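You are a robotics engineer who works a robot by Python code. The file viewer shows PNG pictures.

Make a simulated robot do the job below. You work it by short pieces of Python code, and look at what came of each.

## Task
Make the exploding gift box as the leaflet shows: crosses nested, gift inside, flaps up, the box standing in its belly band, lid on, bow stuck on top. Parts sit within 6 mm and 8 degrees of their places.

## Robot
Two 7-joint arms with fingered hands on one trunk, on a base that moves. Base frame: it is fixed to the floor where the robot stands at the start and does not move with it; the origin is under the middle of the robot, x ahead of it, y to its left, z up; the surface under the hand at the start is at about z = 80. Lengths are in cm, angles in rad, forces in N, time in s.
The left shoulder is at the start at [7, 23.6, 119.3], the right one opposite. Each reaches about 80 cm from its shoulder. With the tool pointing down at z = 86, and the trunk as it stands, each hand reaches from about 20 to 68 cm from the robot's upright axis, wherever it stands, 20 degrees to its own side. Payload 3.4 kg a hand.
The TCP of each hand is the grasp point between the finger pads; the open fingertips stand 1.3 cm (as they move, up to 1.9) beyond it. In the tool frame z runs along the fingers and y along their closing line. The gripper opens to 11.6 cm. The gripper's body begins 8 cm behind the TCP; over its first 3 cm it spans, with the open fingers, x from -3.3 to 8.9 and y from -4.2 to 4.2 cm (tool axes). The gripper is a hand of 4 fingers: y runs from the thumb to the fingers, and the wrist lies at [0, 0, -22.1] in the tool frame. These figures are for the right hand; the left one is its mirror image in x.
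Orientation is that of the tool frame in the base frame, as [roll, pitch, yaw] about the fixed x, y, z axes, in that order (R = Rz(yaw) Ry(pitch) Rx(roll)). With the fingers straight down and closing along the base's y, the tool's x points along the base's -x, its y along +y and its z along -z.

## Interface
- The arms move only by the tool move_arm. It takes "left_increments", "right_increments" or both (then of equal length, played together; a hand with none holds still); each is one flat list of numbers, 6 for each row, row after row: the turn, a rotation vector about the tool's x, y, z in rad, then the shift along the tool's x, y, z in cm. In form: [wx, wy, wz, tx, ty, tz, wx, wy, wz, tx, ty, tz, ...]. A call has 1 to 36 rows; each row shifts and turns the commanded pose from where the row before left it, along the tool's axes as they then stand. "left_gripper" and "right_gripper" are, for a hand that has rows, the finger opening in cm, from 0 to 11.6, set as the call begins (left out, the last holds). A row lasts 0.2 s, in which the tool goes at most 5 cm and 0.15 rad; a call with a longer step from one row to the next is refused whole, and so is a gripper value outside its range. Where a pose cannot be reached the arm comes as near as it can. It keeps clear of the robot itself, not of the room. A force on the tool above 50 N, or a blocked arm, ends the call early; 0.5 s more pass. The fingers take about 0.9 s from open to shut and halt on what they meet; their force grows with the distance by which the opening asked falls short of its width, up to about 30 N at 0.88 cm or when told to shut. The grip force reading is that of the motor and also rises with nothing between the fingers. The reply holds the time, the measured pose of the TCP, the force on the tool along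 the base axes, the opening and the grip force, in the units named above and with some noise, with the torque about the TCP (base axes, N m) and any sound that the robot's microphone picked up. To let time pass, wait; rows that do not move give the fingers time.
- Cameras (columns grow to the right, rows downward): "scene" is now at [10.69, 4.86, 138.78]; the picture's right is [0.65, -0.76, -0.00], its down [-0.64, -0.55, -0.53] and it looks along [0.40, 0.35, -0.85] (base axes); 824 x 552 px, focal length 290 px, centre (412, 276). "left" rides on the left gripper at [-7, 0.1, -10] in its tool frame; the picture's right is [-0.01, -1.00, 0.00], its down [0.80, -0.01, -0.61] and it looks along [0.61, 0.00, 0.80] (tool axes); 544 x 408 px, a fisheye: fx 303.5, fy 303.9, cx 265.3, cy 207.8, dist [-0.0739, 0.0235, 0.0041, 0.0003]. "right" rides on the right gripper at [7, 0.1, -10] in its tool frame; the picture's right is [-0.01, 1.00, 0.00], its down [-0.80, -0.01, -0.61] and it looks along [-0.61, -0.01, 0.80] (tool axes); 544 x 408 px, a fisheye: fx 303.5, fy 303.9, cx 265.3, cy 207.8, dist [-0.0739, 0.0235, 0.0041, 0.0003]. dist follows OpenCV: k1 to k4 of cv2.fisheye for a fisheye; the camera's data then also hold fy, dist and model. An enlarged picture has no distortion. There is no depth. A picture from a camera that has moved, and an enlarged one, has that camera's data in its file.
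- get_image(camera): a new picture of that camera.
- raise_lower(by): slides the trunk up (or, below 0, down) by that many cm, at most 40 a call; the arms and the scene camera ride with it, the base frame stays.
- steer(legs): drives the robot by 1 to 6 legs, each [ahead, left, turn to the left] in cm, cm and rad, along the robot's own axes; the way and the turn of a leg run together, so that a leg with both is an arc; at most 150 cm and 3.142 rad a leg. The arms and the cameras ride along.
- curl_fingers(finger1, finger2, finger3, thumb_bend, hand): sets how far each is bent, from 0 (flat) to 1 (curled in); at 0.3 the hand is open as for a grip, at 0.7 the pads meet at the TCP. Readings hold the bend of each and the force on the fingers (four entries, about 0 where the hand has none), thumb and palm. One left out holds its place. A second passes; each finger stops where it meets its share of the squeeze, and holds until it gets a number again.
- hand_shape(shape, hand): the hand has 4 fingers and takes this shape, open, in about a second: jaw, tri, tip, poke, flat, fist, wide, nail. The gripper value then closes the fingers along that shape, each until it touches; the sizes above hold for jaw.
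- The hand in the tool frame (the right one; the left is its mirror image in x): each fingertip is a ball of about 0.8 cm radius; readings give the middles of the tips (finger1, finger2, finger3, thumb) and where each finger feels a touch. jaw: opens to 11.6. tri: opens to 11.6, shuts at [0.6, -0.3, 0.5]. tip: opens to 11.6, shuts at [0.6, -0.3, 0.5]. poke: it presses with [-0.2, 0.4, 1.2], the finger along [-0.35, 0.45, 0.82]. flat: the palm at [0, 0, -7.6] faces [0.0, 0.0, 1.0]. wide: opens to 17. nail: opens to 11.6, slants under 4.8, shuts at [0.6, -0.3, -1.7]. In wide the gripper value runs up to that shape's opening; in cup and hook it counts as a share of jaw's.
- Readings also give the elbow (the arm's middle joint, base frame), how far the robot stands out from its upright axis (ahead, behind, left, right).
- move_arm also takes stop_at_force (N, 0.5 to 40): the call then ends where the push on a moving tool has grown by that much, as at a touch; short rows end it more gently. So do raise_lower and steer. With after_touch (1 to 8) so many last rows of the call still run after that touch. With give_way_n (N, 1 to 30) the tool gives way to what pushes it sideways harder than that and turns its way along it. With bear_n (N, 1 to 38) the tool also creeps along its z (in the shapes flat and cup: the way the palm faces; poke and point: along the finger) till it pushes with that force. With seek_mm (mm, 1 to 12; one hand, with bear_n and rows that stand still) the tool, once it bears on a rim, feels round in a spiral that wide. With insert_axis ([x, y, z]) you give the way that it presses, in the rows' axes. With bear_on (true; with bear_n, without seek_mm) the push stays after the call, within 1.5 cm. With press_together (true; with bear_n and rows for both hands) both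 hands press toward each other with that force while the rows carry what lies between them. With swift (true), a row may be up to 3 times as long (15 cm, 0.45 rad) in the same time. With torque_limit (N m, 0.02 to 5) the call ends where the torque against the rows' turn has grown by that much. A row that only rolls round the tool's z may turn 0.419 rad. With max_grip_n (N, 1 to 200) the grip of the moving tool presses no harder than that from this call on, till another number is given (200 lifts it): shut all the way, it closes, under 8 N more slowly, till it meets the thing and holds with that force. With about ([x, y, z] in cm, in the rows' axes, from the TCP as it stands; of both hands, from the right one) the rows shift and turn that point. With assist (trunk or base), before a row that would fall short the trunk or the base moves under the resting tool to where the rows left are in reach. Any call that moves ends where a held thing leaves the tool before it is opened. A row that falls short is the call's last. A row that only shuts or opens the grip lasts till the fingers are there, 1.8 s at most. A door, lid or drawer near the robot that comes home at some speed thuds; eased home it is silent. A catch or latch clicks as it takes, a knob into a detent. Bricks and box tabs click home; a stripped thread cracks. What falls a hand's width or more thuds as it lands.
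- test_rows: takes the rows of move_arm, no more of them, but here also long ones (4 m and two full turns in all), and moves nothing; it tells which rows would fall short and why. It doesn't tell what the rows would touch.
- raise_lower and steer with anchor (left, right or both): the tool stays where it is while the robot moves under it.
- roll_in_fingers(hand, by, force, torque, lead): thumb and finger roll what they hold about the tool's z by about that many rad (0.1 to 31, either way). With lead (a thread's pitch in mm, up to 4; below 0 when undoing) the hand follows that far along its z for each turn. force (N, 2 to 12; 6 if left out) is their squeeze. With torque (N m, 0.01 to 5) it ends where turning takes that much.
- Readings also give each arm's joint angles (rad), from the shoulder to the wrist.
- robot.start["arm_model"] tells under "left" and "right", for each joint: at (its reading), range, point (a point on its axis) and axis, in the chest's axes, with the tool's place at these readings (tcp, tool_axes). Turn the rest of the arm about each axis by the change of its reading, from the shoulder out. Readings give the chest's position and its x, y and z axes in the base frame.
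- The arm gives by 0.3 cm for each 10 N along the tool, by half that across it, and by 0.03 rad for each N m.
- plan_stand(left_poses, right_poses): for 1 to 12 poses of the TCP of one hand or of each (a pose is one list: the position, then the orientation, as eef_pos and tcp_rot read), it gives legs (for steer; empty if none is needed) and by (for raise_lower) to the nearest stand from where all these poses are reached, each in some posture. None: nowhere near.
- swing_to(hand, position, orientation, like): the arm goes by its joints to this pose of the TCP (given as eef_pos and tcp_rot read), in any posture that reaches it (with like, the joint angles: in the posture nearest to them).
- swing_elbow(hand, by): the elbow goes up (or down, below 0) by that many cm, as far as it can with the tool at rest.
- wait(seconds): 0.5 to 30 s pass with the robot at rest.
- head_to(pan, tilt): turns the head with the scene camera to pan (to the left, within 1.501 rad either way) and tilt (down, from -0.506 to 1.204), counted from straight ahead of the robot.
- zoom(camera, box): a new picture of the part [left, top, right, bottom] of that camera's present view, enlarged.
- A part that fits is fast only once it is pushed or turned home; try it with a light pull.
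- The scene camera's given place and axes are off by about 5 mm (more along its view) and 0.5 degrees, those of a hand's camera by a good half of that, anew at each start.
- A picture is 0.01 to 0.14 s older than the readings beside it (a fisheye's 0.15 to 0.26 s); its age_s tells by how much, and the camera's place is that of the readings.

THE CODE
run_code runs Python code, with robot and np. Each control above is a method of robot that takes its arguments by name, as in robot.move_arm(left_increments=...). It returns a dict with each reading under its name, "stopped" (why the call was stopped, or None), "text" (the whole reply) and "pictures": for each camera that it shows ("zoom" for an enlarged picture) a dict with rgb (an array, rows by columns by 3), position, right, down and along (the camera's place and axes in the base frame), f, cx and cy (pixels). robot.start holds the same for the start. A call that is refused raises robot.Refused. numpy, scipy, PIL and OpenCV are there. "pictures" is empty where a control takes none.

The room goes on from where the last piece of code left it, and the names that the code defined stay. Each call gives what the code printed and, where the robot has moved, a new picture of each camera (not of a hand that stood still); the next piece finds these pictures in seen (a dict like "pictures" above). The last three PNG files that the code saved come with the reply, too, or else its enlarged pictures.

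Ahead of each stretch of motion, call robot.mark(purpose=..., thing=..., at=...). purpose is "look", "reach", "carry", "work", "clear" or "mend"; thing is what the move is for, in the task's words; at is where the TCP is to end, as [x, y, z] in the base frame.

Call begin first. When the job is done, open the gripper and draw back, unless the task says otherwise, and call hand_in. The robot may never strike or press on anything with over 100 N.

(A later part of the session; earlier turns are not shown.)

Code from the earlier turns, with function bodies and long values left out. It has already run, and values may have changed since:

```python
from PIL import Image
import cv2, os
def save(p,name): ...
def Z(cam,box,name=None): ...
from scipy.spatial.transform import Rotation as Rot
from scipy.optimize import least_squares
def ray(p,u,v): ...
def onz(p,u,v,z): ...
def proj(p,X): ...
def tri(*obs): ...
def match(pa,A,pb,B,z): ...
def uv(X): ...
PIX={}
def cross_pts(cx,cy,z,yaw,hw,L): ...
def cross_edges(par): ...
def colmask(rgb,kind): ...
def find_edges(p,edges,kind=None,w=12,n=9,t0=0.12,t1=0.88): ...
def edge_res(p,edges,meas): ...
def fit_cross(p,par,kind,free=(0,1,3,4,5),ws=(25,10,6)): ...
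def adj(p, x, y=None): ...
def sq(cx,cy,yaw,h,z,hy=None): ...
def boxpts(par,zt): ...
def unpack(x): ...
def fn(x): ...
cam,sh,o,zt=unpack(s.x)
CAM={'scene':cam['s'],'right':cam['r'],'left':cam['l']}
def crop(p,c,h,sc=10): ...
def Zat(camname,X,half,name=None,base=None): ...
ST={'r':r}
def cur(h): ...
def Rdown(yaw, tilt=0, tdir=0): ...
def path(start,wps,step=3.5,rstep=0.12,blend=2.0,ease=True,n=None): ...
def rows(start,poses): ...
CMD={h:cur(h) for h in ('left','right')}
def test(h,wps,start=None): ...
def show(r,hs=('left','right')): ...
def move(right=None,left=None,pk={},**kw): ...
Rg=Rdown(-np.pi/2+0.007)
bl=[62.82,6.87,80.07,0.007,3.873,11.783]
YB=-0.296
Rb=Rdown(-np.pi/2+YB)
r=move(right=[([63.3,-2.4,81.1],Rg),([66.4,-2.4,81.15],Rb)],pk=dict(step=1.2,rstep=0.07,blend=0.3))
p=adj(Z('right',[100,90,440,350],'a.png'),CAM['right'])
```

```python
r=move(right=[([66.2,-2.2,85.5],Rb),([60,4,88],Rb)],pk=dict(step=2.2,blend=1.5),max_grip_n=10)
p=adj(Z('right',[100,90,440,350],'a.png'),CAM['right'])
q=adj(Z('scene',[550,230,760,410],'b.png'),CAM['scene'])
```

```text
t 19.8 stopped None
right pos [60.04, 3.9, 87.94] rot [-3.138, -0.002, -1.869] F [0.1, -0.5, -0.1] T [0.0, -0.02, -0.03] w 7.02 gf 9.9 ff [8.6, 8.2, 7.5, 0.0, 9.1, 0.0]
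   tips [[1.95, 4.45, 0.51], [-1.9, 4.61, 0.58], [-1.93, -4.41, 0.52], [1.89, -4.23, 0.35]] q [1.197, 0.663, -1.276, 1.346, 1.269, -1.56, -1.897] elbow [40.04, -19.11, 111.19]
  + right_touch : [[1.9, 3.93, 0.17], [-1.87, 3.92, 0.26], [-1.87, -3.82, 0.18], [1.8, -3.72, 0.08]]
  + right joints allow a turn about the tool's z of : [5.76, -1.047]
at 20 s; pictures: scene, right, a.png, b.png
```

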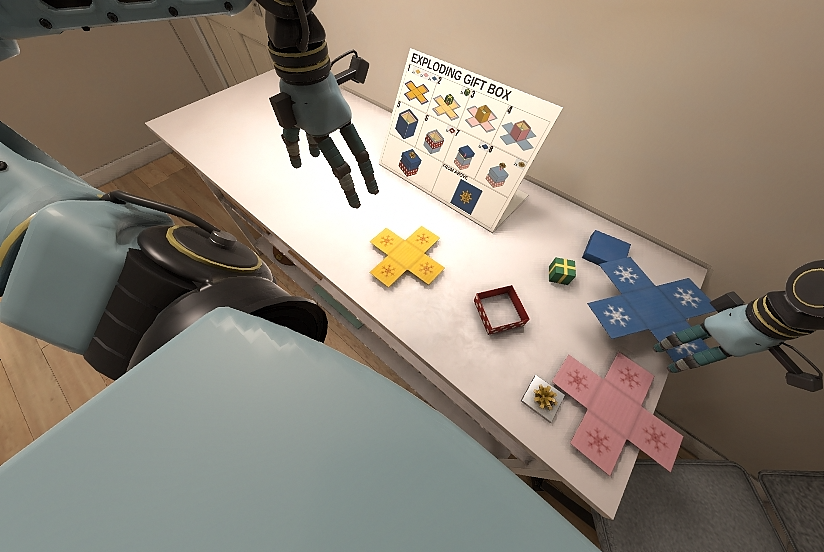

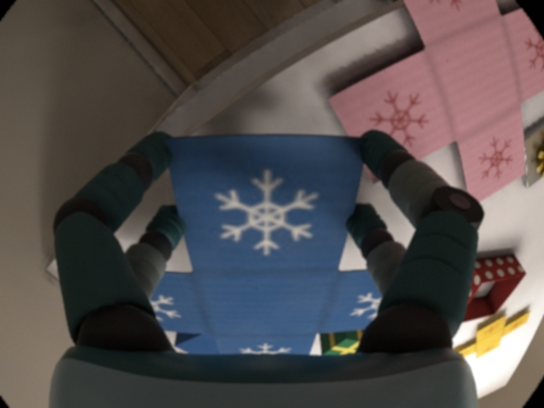

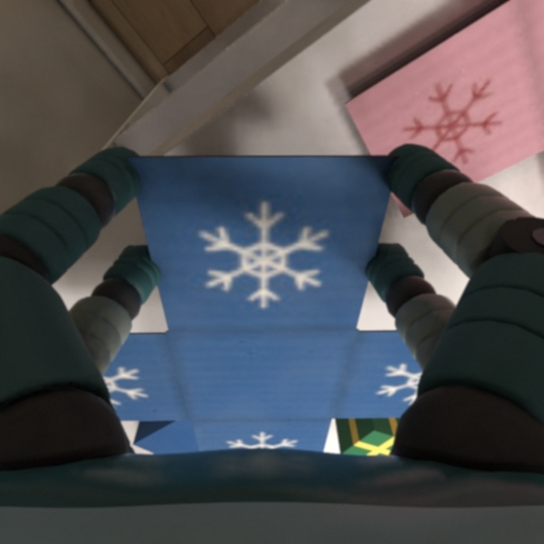

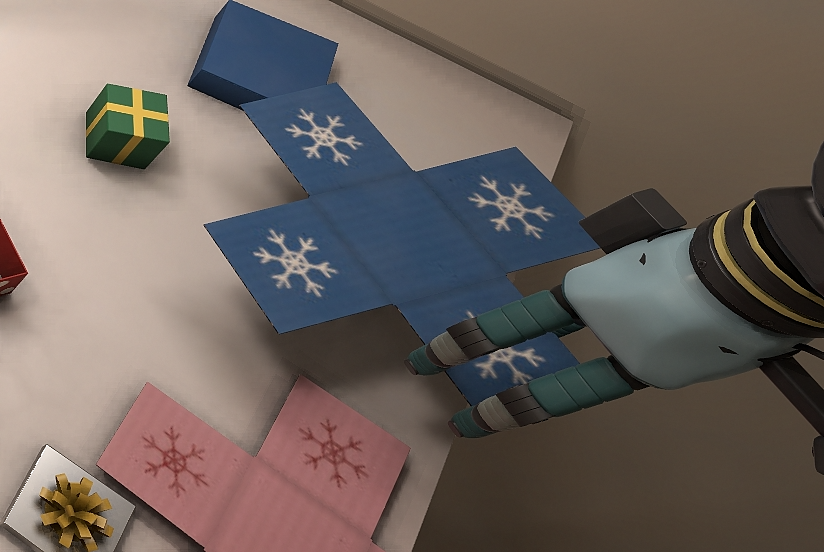

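```python
DIM={'blue':(3.873,11.783,3.99),'pink':(3.494,10.69,3.6),'yellow':(3.094,9.59,3.2)}
def cross6(x,kind,ang=None):
    hw,L,hb=DIM[kind];R=Rot.from_euler('xyz',[x[3],x[4],x[5]]).as_matrix();E=[]
    ang=np.zeros(4) if ang is None else ang
    for k in range(4):
        t=k*np.pi/2;ex=np.array([np.cos(t),np.sin(t),0]);ey=np.array([-ex[1],ex[0],0]);ez=np.array([0,0,1.])
        d=ex*np.cos(ang[k])+ez*np.sin(ang[k]);h=ex*hb
        Q=[h-hw*ey,h-hw*ey+d*(L-hb),h+hw*ey+d*(L-hb),h+hw*ey];Q=[np.array(x[:3])+R@q_ for q_ in Q]
        E+=[(Q[0],Q[1]),(Q[1],Q[2]),(Q[2],Q[3])]
    return E
def fit6(pics,x,kind,free=range(6),ws=(20,8,5),ang=None,freeang=(),draw=None,n=12,col=None):
    x=np.array(x,float);free=list(free);ang=np.zeros(4) if ang is None else np.array(ang,float);fa=list(freeang)
    for w in ws:
        M=[find_edges(p,cross6(x,kind,ang),col or kind,w,n=n) for p in pics]
        def fn(y):
            q=x.copy();q[free]=y[:len(free)];a=ang.copy();a[fa]=y[len(free):]
            return np.concatenate([edge_res(p,cross6(q,kind,a),m) for p,m in zip(pics,M)])
        s=least_squares(fn,np.r_[x[free],ang[fa]],loss='cauchy',f_scale=0.7);x[free]=s.x[:len(free)];ang[fa]=s.x[len(free):]
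    print(kind,np.round(x,3).tolist(),np.round(ang,3).tolist() if fa else '',[len(m) for m in M],'med',round(float(np.median(abs(s.fun))),2))
    if draw:
        im=pics[0]['rgb'].copy()
        for A,B in cross6(x,kind,ang):
            a_,b_=proj(pics[0],[A,B]);cv2.line(im,tuple(int(v) for v in (a_-.5)*16),tuple(int(v) for v in (b_-.5)*16),(0,255,0),1,cv2.LINE_AA,4)
        Image.fromarray(im).save(draw)
    return x
x0=[62.75,12.8,87.3,0,0,YB]
xs=fit6([q],x0,'blue');xh=fit6([p],x0,'blue');xb=fit6([q,p],x0,'blue');xb2=fit6([q,p],x0,'blue',freeang=(3,))
P_,R_=cur('right')
for x in (xs,xh,xb,xb2):print(R_.T@(x[:3]-P_))
# hand-camera mount from readings
print(R_.T@(seen['right']['position']-P_))
```

```text
blue [62.787, 12.938, 87.605, -0.048, -0.016, -0.305]  [102] med 0.17
blue [62.943, 12.833, 87.578, -0.046, -0.009, -0.309]  [46] med 0.33
blue [62.914, 12.916, 87.492, -0.049, -0.018, -0.305]  [102, 47] med 0.37
blue [62.909, 12.92, 87.521, -0.055, -0.018, -0.306] [0.0, 0.0, 0.0, -0.026] [102, 47] med 0.34
[-9.447  0.031  0.316]
[-9.392 -0.149  0.344]
[-9.463 -0.096  0.43 ]
[-9.466 -0.091  0.401]
[  6.851  -0.106 -10.066]
at 20 s; pictures: none, as the robot has not moved
```

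```python
def grasp_rel(h,x,P=None):
    P_,R_=P or CMD[h];return R_.T@(x[:3]-P_),R_.T@Rot.from_euler('xyz',x[3:6]).as_matrix()
def tool_for(rel,c,yaw,roll=0,pitch=0):
    Rt=Rot.from_euler('xyz',[roll,pitch,yaw]).as_matrix()@rel[1].T;return np.array(c,float)-Rt@rel[0],Rt
print(CMD['right'][0],cur('right')[0])
rel=grasp_rel('right',np.array([62.85,12.92,87.55,-0.048,-0.017,-0.305]))
BC=np.array([40.03,29.31])
t1=tool_for(rel,[*BC,84.45],YB);t0=tool_for(rel,[BC[0]+1.5,BC[1]-1,87.2],YB)
print(t1)
robot.mark(purpose='carry',thing='blue cross',at=t1[0].tolist())
r=move(right=[t0,t1],pk=dict(step=2.8,blend=1.5))
S3=seen['scene'] if 'seen' in globals() else None
q=adj(Z('scene',[420,235,590,385],'b.png'),CAM['scene'])
p=adj(Z('right',[130,200,400,360],'a.png'),CAM['right'])
xs=fit6([q],[*BC,84.45,0,0,YB],'blue');xb=fit6([q,p],xs,'blue')
```

```text
[60.  4. 88.] [60.04  3.9  87.94]
(array([37.265, 20.352, 84.451]), array([[-0.283, -0.959, -0.002],
       [-0.958,  0.282,  0.051],
       [-0.048,  0.017, -0.999]]))
t 22.9 stopped None
right pos [37.4, 20.35, 84.16] rot [3.13, 0.043, -1.857] F [0.4, 1.2, 0.5] T [0.01, 0.0, -0.01] w 6.96 gf 10.2 ff [8.5, 8.2, 7.5, 0.1, 8.9, 0.0]
   tips [[1.92, 4.51, 0.38], [-1.9, 4.36, 0.47], [-1.98, -4.26, 0.43], [1.99, -4.2, 0.4]] q [1.038, 0.356, -1.428, 1.805, 1.066, -1.585, -1.15] elbow [38.45, -11.06, 106.07]
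  + right_touch : [[1.85, 4.05, 0.1], [-1.88, 3.93, 0.19], [-1.91, -3.91, 0.06], [1.77, -3.85, -0.07]]
  + right joints allow a turn about the tool's z of : [4.538, -1.92]
blue [39.935, 29.209, 84.475, -0.002, -0.005, -0.297]  [105] med 0.16
blue [39.92, 29.231, 84.413, 0.002, -0.011, -0.299]  [105, 34] med 0.35
at 23 s; pictures: scene, right, b.png, a.png
```

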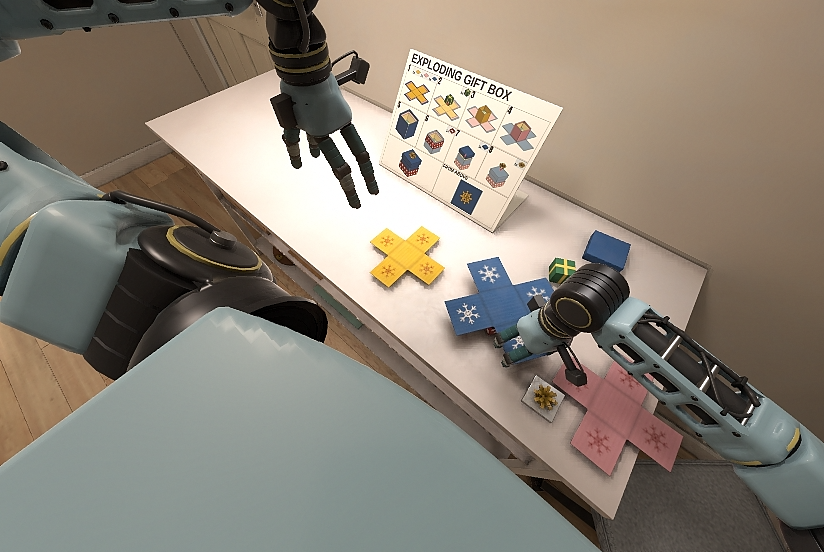

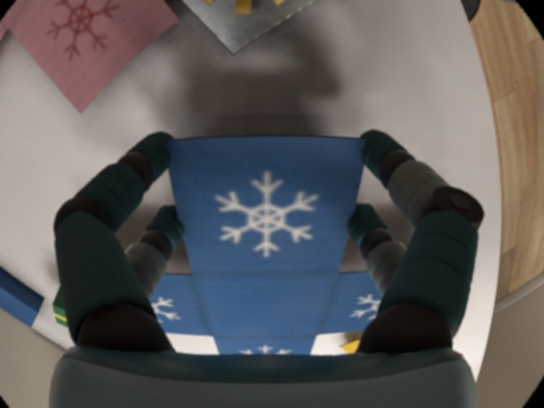

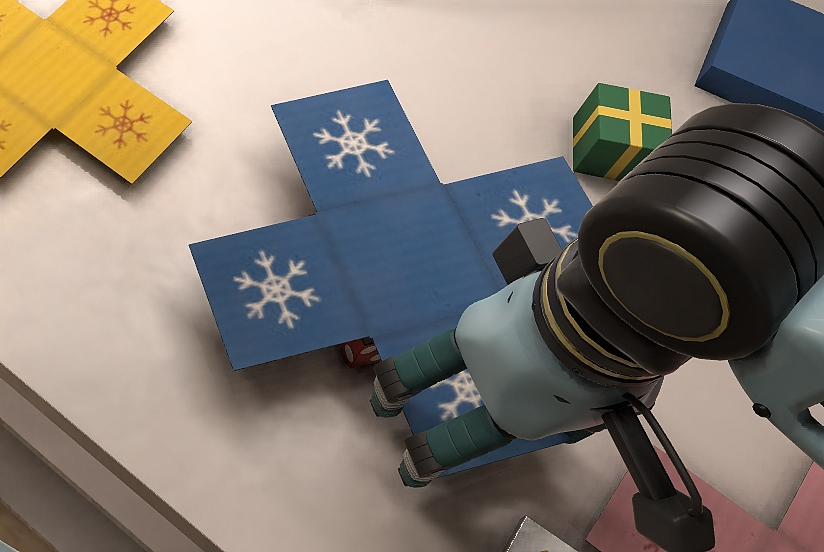

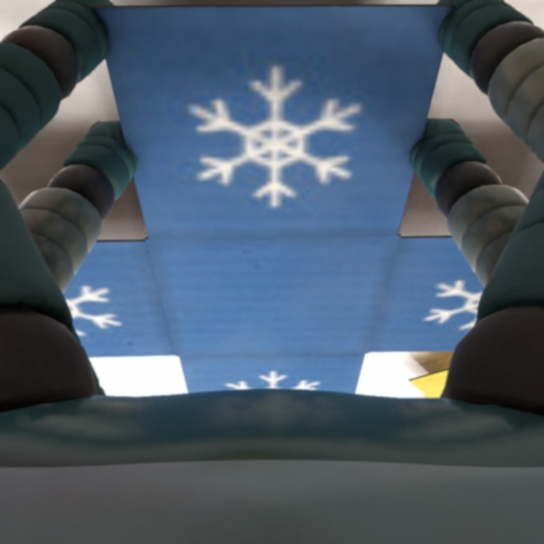

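```python
s1=lambda k:adj(PIX[k],CAM['scene'],sh['s1'])
REF={'yellow':fit6([s1('s1y')],[*o['yellow'][:3],0,0,o['yellow'][3]],'yellow'),'pink':fit6([s1('s1p')],[*o['pink'][:3],0,0,o['pink'][3]],'pink')}
def rebase(p,y): return adj(p,y)
def register(pics):
    # pics: list of (kind,pic); returns camera correction
    y=np.zeros(6)
    for w in (10,5):
        M=[find_edges(adj(p,y),cross6(REF[k],k),k,w,n=12) for k,p in pics]
        fn=lambda y:np.concatenate([edge_res(adj(p,y),cross6(REF[k],k),m) for (k,p),m in zip(pics,M)]+[y/([.1]*3+[.002]*3)*0.7])
        s=least_squares(fn,y,loss='cauchy',f_scale=0.7,x_scale=[.1]*3+[.002]*3);y=s.x
    print('reg',y,[len(m) for m in M],np.median(abs(s.fun)));return y
def regnow():
    return register([('yellow',adj(Z('scene',[355,215,460,295]),CAM['scene'])),('pink',adj(Z('scene',[545,345,695,485]),CAM['scene']))])
y=regnow()
xs=fit6([adj(q,y)],xs,'blue')
# band from its silhouette in the earlier view
pbd=s1('s1band')
def band_edges(x):
    T=sq(x[0],x[1],x[2],x[3],x[4]);Bm=sq(x[0],x[1],x[2],x[3],x[5])
    return T,Bm
T,Bm=band_edges([40.03,29.306,-0.296,4.179,83.63,80.09]);print(proj(pbd,T),proj(pbd,Bm))
im=pbd['rgb'];Image.fromarray(np.hstack([crop(pbd,c_,14,9) for c_ in proj(pbd,T)])).save('c.png')
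Image.fromarray(np.hstack([crop(pbd,c_,14,9) for c_ in proj(pbd,Bm)[1:]])).save('d.png')
```

```text
yellow [30.401, 52.818, 81.44, 0.001, 0.0, 0.309]  [144] med 0.08
pink [45.048, 3.471, 81.434, 0.001, 0.0, 0.284]  [144] med 0.16
reg [-0.04  -0.003 -0.003 -0.     0.001 -0.   ] [144, 121] 0.1321902419392984
blue [39.934, 29.197, 84.492, -0.002, -0.006, -0.297]  [105] med 0.17
[[494.595  67.329]
 [188.836 139.152]
 [319.607 443.528]
 [644.749 360.673]] [[455.191 133.498]
 [162.696 203.203]
 [285.267 497.176]
 [595.464 417.303]]
at 23 s; pictures: c.png, d.png
```

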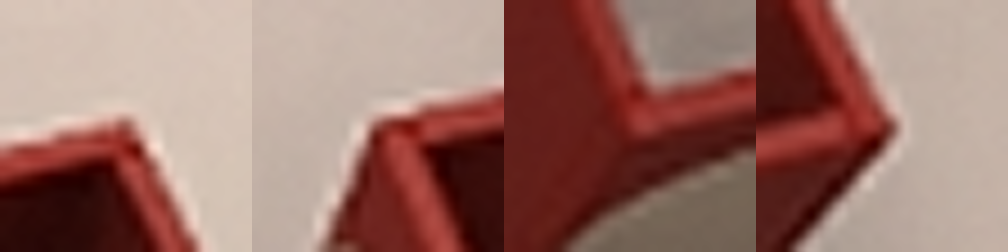

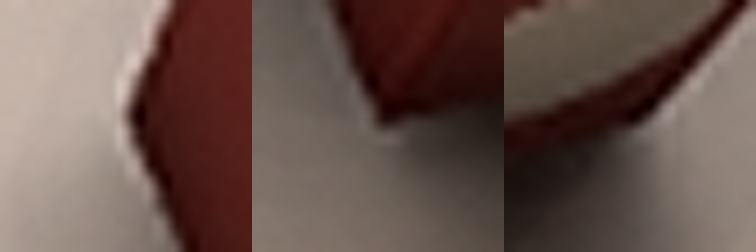

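```python
def nudge(h,d,dyaw=0,about=None,n=2,rv=None,**kw):
    P_,R_=CMD[h];Q=Rot.from_rotvec([0,0,dyaw] if rv is None else rv).as_matrix();c=P_ if about is None else np.array(about,float)
    return move(**{h:[(c+Q@(P_-c)+np.array(d),Q@R_)]},pk=dict(n=n),**kw)
r=nudge('right',[0.1,0.11,-0.65],rv=[0.003,0.004,0.001],about=xs[:3],n=3)
def look_blue(x0,kind='blue',**k):
    y=regnow();q=adj(adj(Z('scene',[430,245,570,375]),CAM['scene']),y)
    x=fit6([q],x0,kind,**k)
    qq=adj(adj(Z('scene',[465,278,540,342],'b.png'),CAM['scene']),y)
    T=sq(40.03,29.306,-0.296,4.179,83.63)
    Image.fromarray(np.hstack([crop(qq,c_,25,5) for c_ in proj(qq,T)])).save('c.png')
    return x,qq
xs,qq=look_blue([40.03,29.31,83.85,0,0,YB])
```

```text
t 24.1 stopped None
right pos [37.39, 20.46, 83.53] rot [3.121, 0.044, -1.858] F [0.5, -0.2, 0.1] T [-0.05, -0.01, 0.0] w 7.0 gf 9.7 ff [8.6, 8.2, 7.5, 0.0, 8.9, 0.0]
   tips [[1.92, 4.51, 0.38], [-1.9, 4.36, 0.47], [-1.98, -4.26, 0.43], [1.99, -4.2, 0.4]] q [1.03, 0.353, -1.431, 1.782, 1.065, -1.567, -1.166] elbow [38.58, -11.29, 105.78]
  + right_touch : [[1.89, 3.99, 0.14], [-1.94, 3.96, 0.22], [-1.86, -3.77, 0.07], [1.82, -3.84, 0.02]]
  + right joints allow a turn about the tool's z of : [4.712, -1.92]
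reg [-0.04  -0.002 -0.005 -0.     0.001 -0.   ] [144, 121] 0.1343291719391786
blue [40.086, 29.34, 83.864, 0.002, 0.004, -0.297]  [105] med 0.14
at 24 s; pictures: scene, right, b.png, c.png
```

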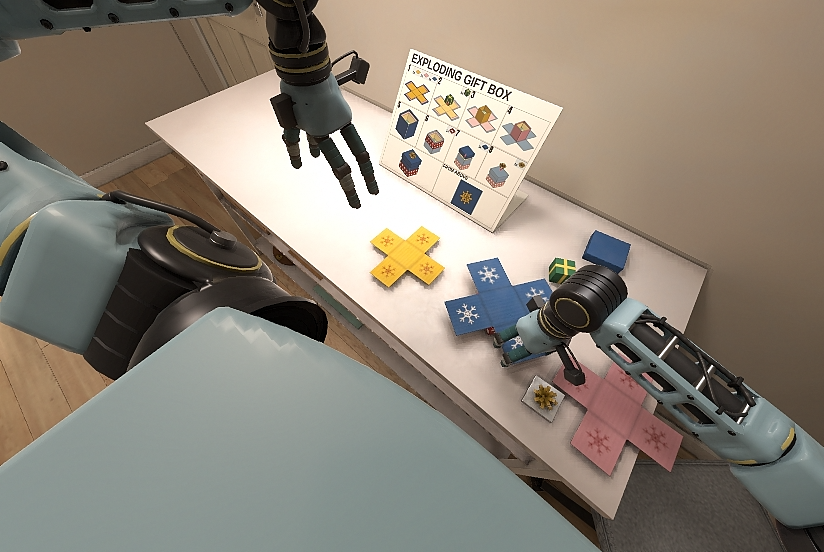

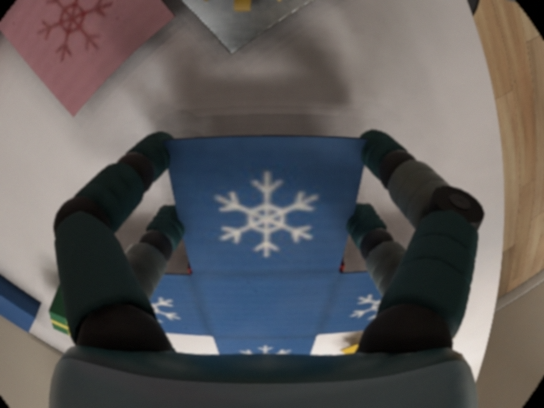

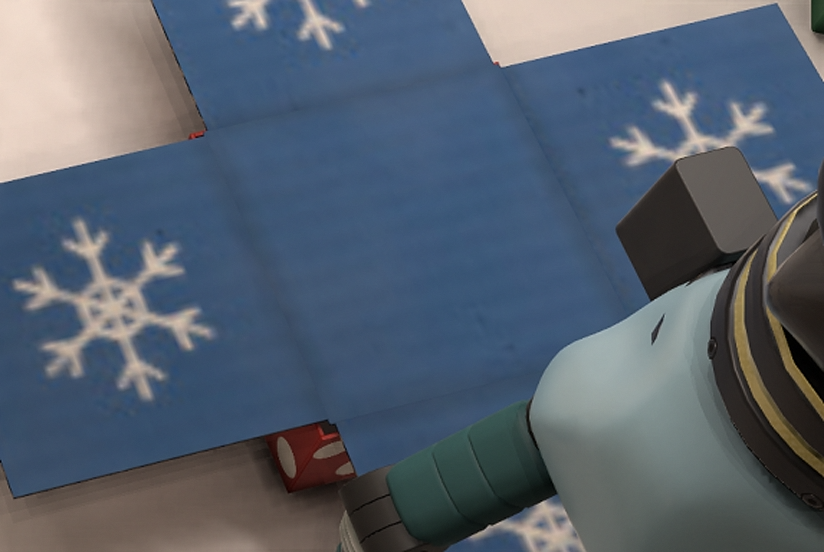

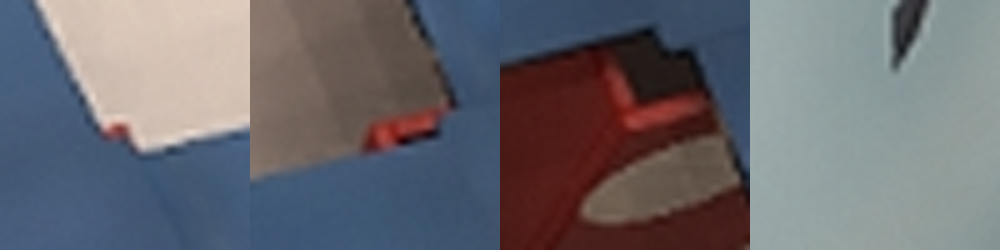

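```python
r=nudge('right',[-0.05,-0.03,-0.13],n=2)
xs,qq=look_blue([40.03,29.31,83.75,0,0,YB])
pA=Z('right',[160,245,220,300]);pB=Z('right',[315,245,375,300])
Image.fromarray(np.hstack([pA['rgb'],pB['rgb']])).save('a.png')
```

```text
t 24.5 stopped None
right pos [37.4, 20.45, 83.51] rot [3.121, 0.044, -1.858] F [0.1, -0.4, 0.2] T [0.01, -0.03, 0.0] w 7.0 gf 10.3 ff [8.5, 8.1, 7.6, 0.0, 8.9, 0.1]
   tips [[1.92, 4.51, 0.38], [-1.9, 4.36, 0.47], [-1.98, -4.26, 0.43], [1.99, -4.2, 0.4]] q [1.03, 0.353, -1.431, 1.782, 1.065, -1.567, -1.166] elbow [38.73, -11.52, 105.8]
  + right_touch : [[1.82, 4.03, 0.05], [-1.94, 3.89, 0.26], [-1.93, -3.82, 0.13], [1.74, -3.85, -0.02]]
  + right joints allow a turn about the tool's z of : [4.712, -1.92]
reg [-0.037 -0.006 -0.003 -0.     0.001 -0.   ] [144, 121] 0.1297848883161521
blue [40.123, 29.338, 83.833, 0.005, 0.002, -0.297]  [105] med 0.16
at 25 s; pictures: scene, b.png, c.png, a.png
```

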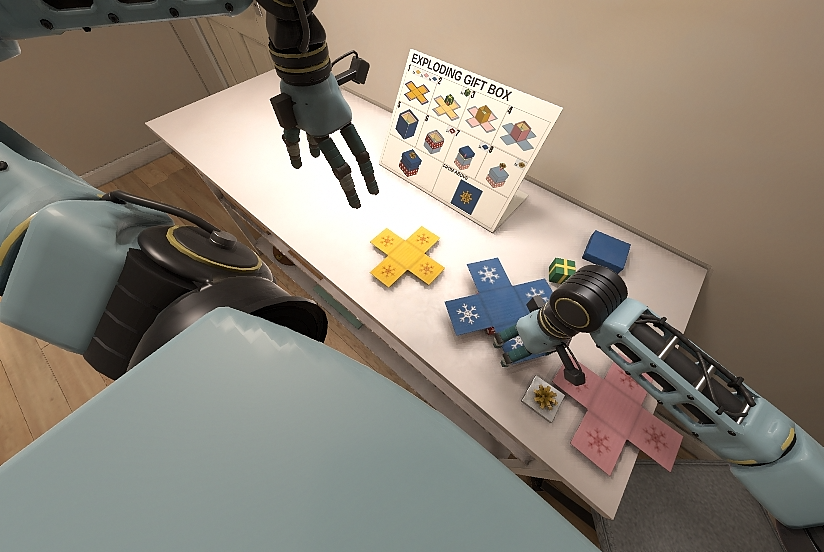

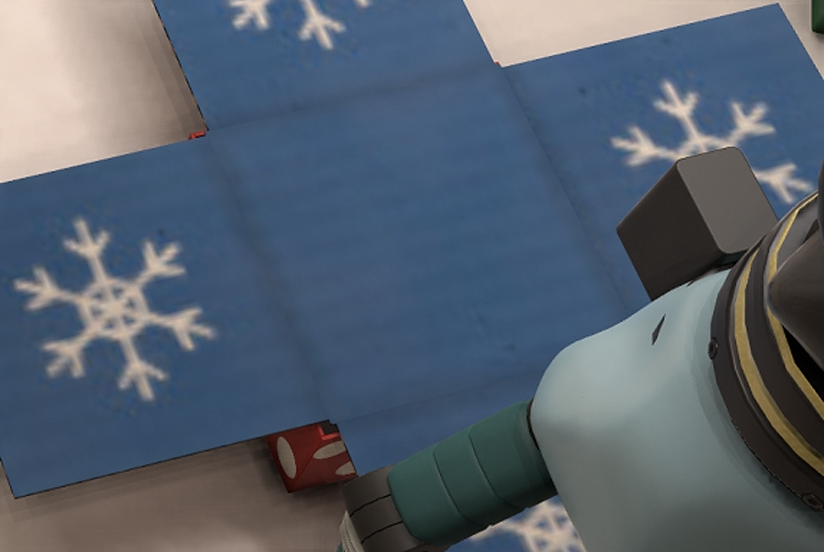

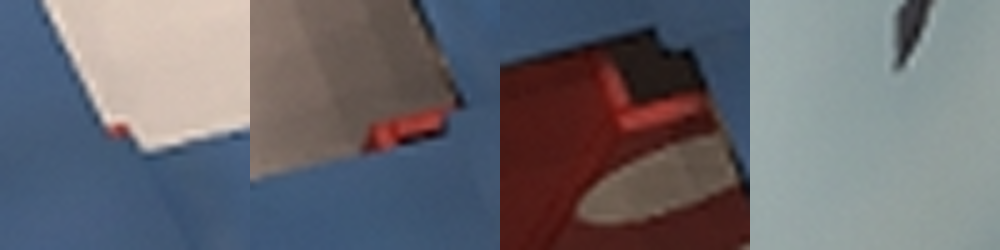

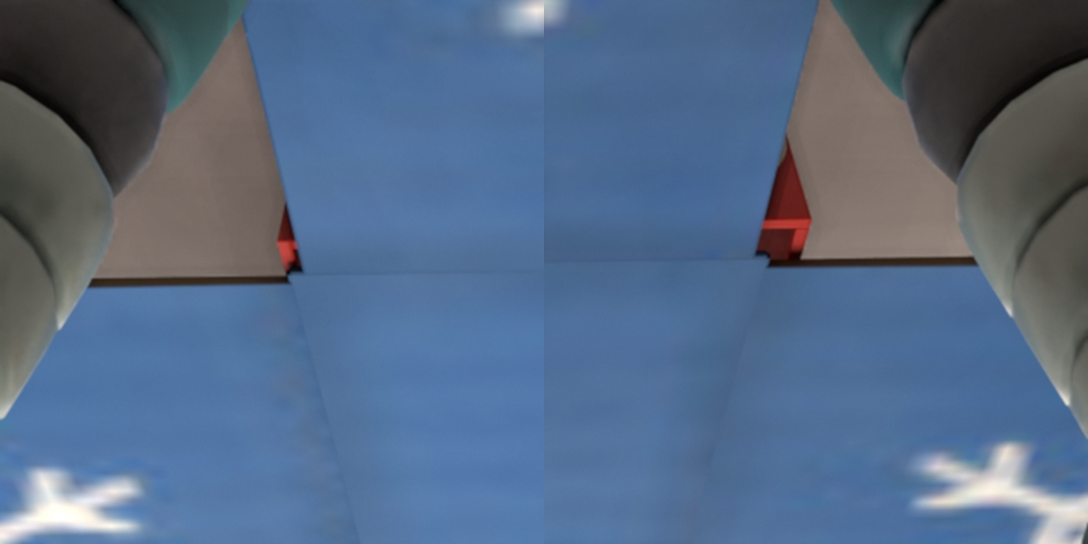

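```python
r=robot.wait(seconds=0.5);ST['r']=r;show(r,('right',))
def corners_hand():
    pA=Z('right',[160,245,220,300]);pB=Z('right',[315,245,375,300])
    Image.fromarray(np.hstack([pA['rgb'],pB['rgb']])).save('a.png');return pA,pB
xs,qq=look_blue([40.03,29.31,83.75,0,0,YB]);pA,pB=corners_hand()
```

```text
t 25.0 stopped None
right pos [37.41, 20.35, 83.47] rot [3.121, 0.044, -1.858] F [0.3, -0.2, 0.5] T [0.03, -0.03, -0.01] w 7.0 gf 10.2 ff [8.7, 8.2, 7.5, 0.0, 8.9, 0.0]
   tips [[1.92, 4.51, 0.38], [-1.9, 4.36, 0.47], [-1.98, -4.26, 0.43], [1.99, -4.2, 0.4]] q [1.028, 0.353, -1.433, 1.782, 1.063, -1.566, -1.166] elbow [38.73, -11.52, 105.8]
  + left_mean force : [-0.04, 0.05, -0.48]
  + right_mean force : [-0.17, -0.13, 0.57]
  + right_touch : [[1.89, 4.02, 0.26], [-1.86, 3.94, 0.15], [-1.89, -3.94, -0.05], [1.86, -3.82, -0.01]]
reg [-0.049 -0.001 -0.004 -0.     0.001 -0.   ] [144, 119] 0.14542313099945048
blue [40.106, 29.319, 83.825, 0.015, -0.001, -0.298]  [105] med 0.17
at 25 s; pictures: scene, b.png, c.png, a.png
```

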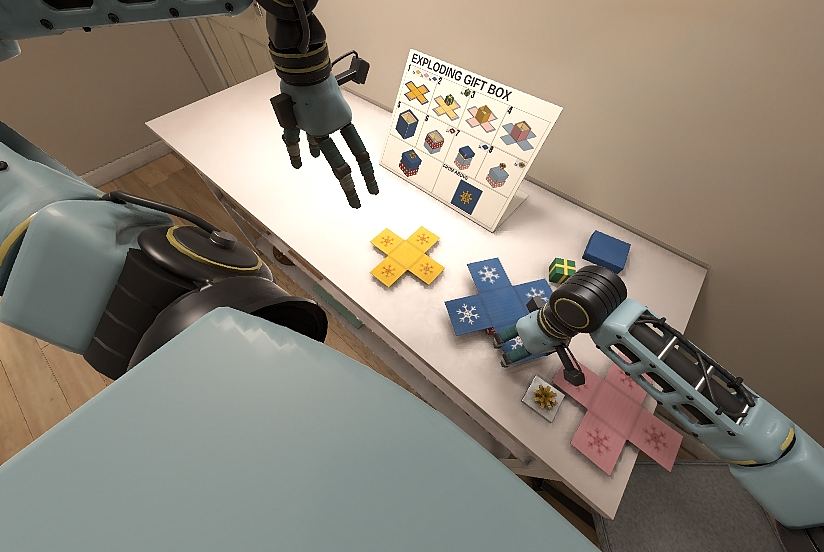

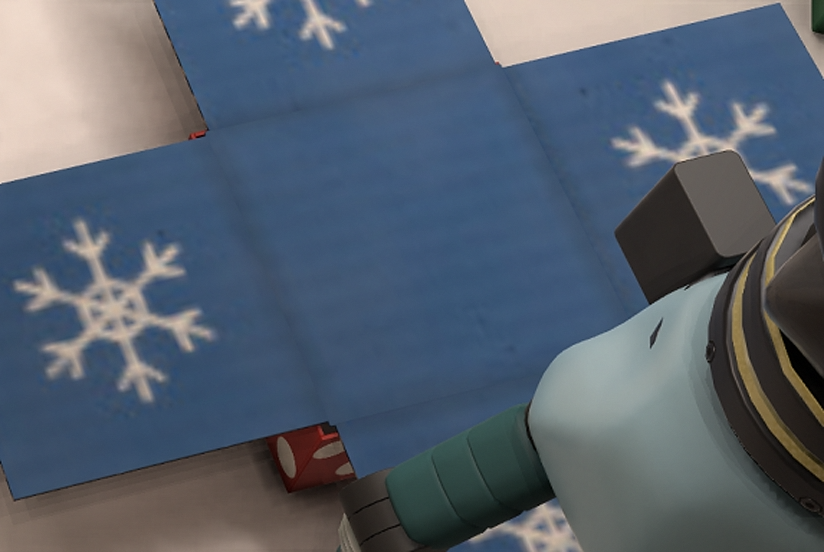

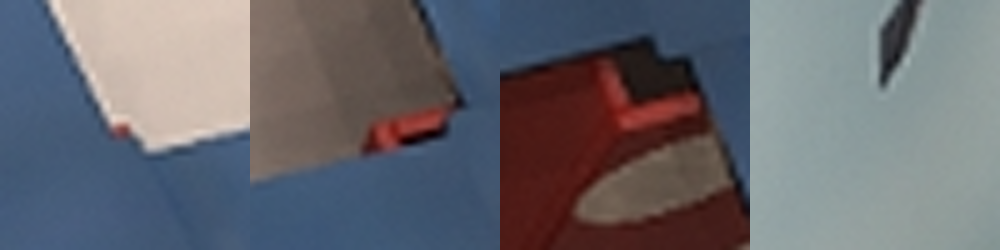

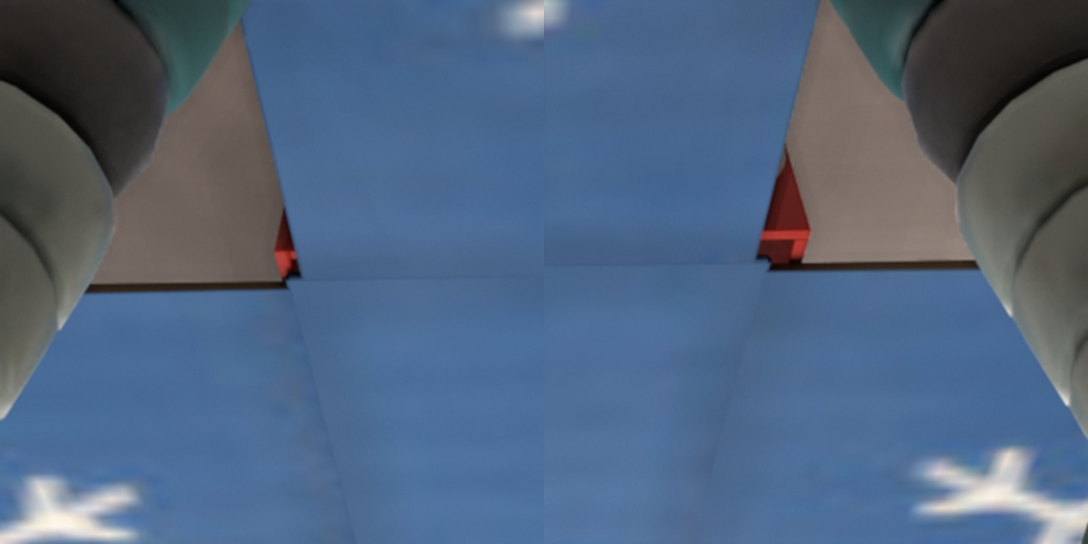

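```python
P_,R_=CMD['right'];tgt=(P_+np.array([-0.08,0.0,0.02]),R_)
r=robot.move_arm(right_increments=rows(CMD['right'],[tgt,tgt,tgt,tgt]));CMD['right']=tgt;ST['r']=r;show(r,('right',))
xs,qq=look_blue([40.03,29.31,83.8,0.01,0,YB]);pA,pB=corners_hand()
```

```text
t 25.9 stopped None
right pos [37.28, 20.44, 83.43] rot [3.121, 0.044, -1.858] F [-0.1, -0.3, 0.6] T [-0.01, -0.01, 0.0] w 7.0 gf 9.9 ff [8.3, 8.4, 7.7, 0.0, 9.0, 0.1]
   tips [[1.92, 4.51, 0.38], [-1.9, 4.36, 0.47], [-1.98, -4.26, 0.43], [1.99, -4.2, 0.4]] q [1.028, 0.353, -1.433, 1.787, 1.063, -1.567, -1.161] elbow [38.73, -11.52, 105.8]
  + left_mean force : [-0.1, 0.09, 0.31]
  + right_mean force : [-0.24, 0.19, 0.06]
  + right_touch : [[1.99, 4.07, 0.09], [-1.96, 3.88, 0.17], [-1.86, -3.81, 0.06], [1.79, -3.79, -0.01]]
  + right joints allow a turn about the tool's z of : [4.712, -1.92]
reg [-0.043 -0.006 -0.003 -0.     0.001 -0.   ] [144, 119] 0.1436232124149477
blue [39.961, 29.309, 83.813, 0.007, 0.001, -0.298]  [105] med 0.21
at 26 s; pictures: scene, b.png, c.png, a.png
```

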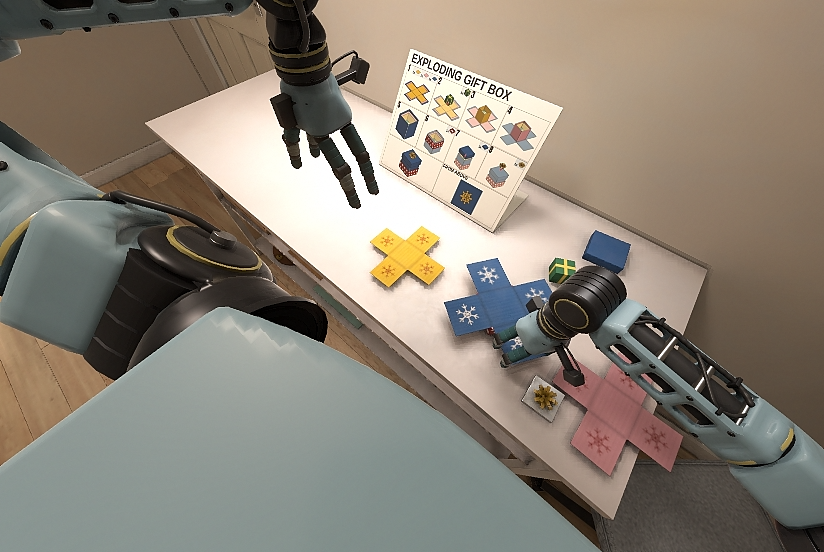

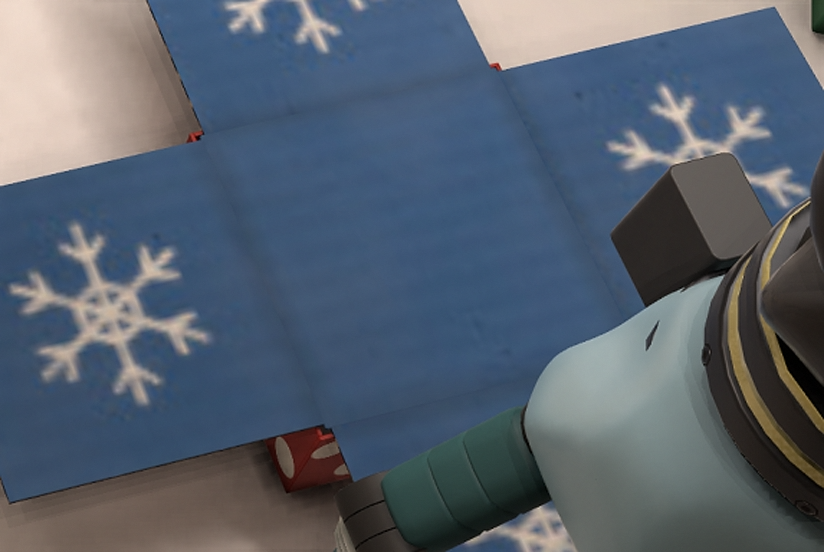

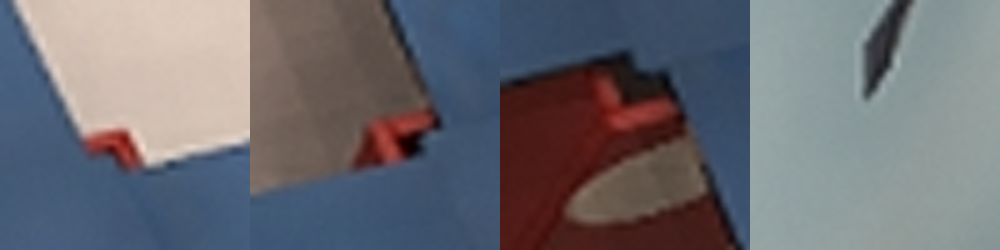

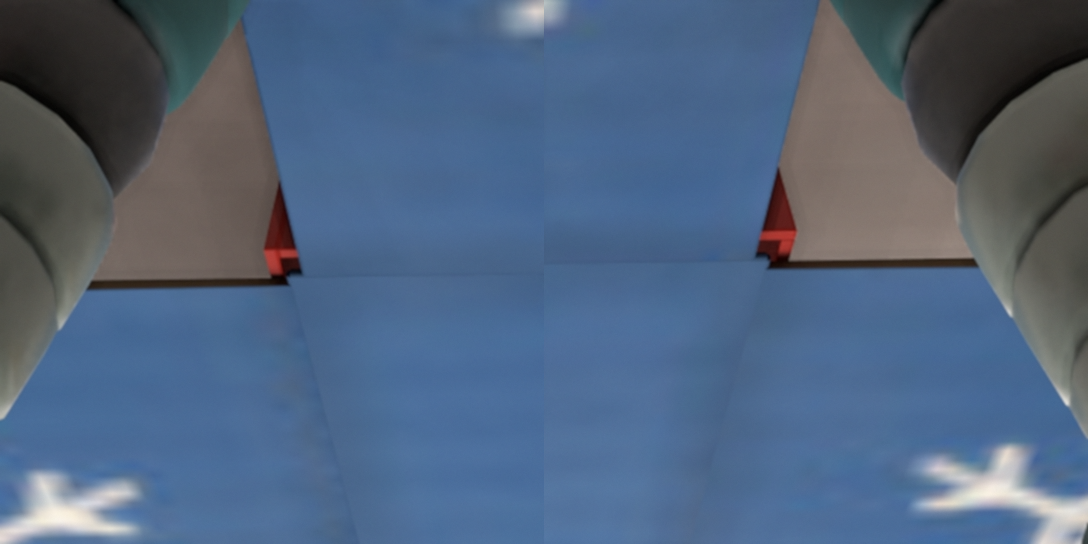

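```python
EX=np.array([np.cos(YB),np.sin(YB),0]);EY=np.array([-np.sin(YB),np.cos(YB),0])
def bf(X): X=np.array(X)-[40.03,29.306,0];return np.array([X@EX,X@EY,X[2]])
a_,b_=adj(pA,CAM['right']),adj(pB,CAM['right'])
Image.fromarray(np.hstack([crop(pA,(282,262),35,7),crop(pB,(232,248),35,7)])).save('a.png')
for nm,pp_,pt in [('L outer',a_,(264.5,249.5)),('L flap bottom',a_,(265,280.5)),('L flap top',a_,(265,287)),('L base corner top',a_,(289,277)),('R outer',b_,(252,230.5)),('R flap bottom',b_,(250,262)),('R flap top',b_,(250,268)),('R base top',b_,(225,262))]:
    print(nm,bf(onz(pp_,*pt,83.63)),bf(onz(pp_,*pt,83.73)))
T=sq(40.03,29.306,-0.296,4.179,83.63)
Image.fromarray(np.hstack([crop(qq,c_,20,9) for c_ in proj(qq,T)[:3]])).save('c.png');print(proj(qq,T))
for z in (83.73,83.78):
    q=adj(adj(Z('scene',[430,245,570,375]),CAM['scene']),regnow());print(bf(fit6([q],[40,29.3,z,0,0,YB],'blue',free=(0,1,3,4,5))[:3]))
```

```text
L outer [ 4.008 -4.335 83.63 ] [ 3.968 -4.463 83.73 ]
L flap bottom [ 4.067 -3.959 83.63 ] [ 4.027 -4.091 83.73 ]
L flap top [ 4.081 -3.879 83.63 ] [ 4.04  -4.012 83.73 ]
L base corner top [ 3.879 -3.997 83.63 ] [ 3.841 -4.129 83.73 ]
R outer [-4.304 -4.308 83.63 ] [-4.257 -4.436 83.73 ]
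R flap bottom [-4.358 -3.921 83.63 ] [-4.311 -4.054 83.73 ]
R flap top [-4.371 -3.846 83.63 ] [-4.324 -3.979 83.73 ]
R base top [-4.163 -3.927 83.63 ] [-4.118 -4.059 83.73 ]
[[498.115  62.944]
 [191.63  134.779]
 [323.036 439.783]
 [648.986 356.838]]
reg [-0.034 -0.007 -0.006 -0.     0.001 -0.   ] [144, 119] 0.13327449835097127
blue [39.997, 29.326, 83.73, 0.011, -0.0, -0.298]  [105] med 0.17
[-0.037  0.009 83.73 ]
reg [-0.039 -0.003 -0.004 -0.     0.001 -0.   ] [144, 119] 0.13541350557235887
blue [39.975, 29.315, 83.78, 0.009, 0.0, -0.298]  [105] med 0.16
[-0.056 -0.007 83.78 ]
at 26 s; pictures: a.png, c.png
```

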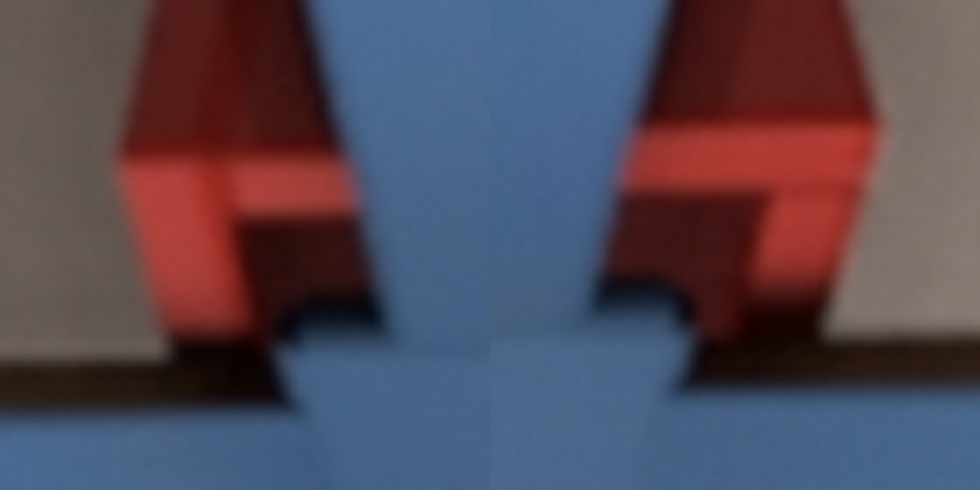

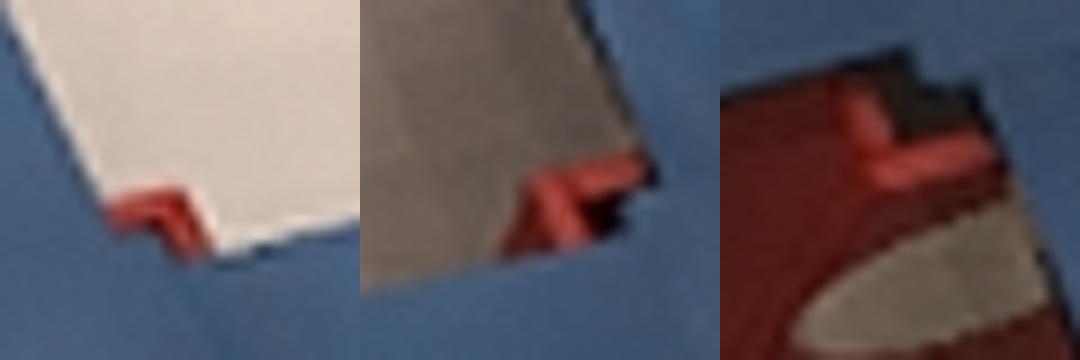

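```python
robot.mark(purpose='clear',thing='blue cross',at=[37.3,20.4,88])
r=robot.move_arm(right_increments=[0]*12,right_gripper=9.2);ST['r']=r;show(r,('right',))
xs,qq=look_blue([40.03,29.31,83.7,0.0,0,YB]);pA,pB=corners_hand()
```

```text
t 27.1 stopped None
right pos [37.28, 20.44, 83.43] rot [3.121, 0.044, -1.858] F [-0.3, 0.3, -0.2] T [0.0, 0.01, -0.01] w 9.18 gf 0.0 ff [0.0, 0.0, 0.0, 0.0, 0.1, 0.0]
   tips [[1.84, 5.5, 0.48], [-1.89, 5.42, 0.5], [-1.91, -5.42, 0.46], [1.91, -5.37, 0.4]] q [1.028, 0.353, -1.433, 1.787, 1.063, -1.567, -1.161] elbow [38.73, -11.52, 105.8]
  + left_mean force : [-0.19, 0.32, 0.12]
  + right_mean force : [-0.05, 0.01, 0.06]
  + right joints allow a turn about the tool's z of : [4.712, -1.92]
reg [-0.048 -0.004  0.    -0.     0.001 -0.   ] [144, 119] 0.13494756234702976
blue [39.927, 29.301, 83.867, 0.003, 0.0, -0.297]  [105] med 0.19
at 27 s; pictures: scene, right, b.png, c.png, a.png
```

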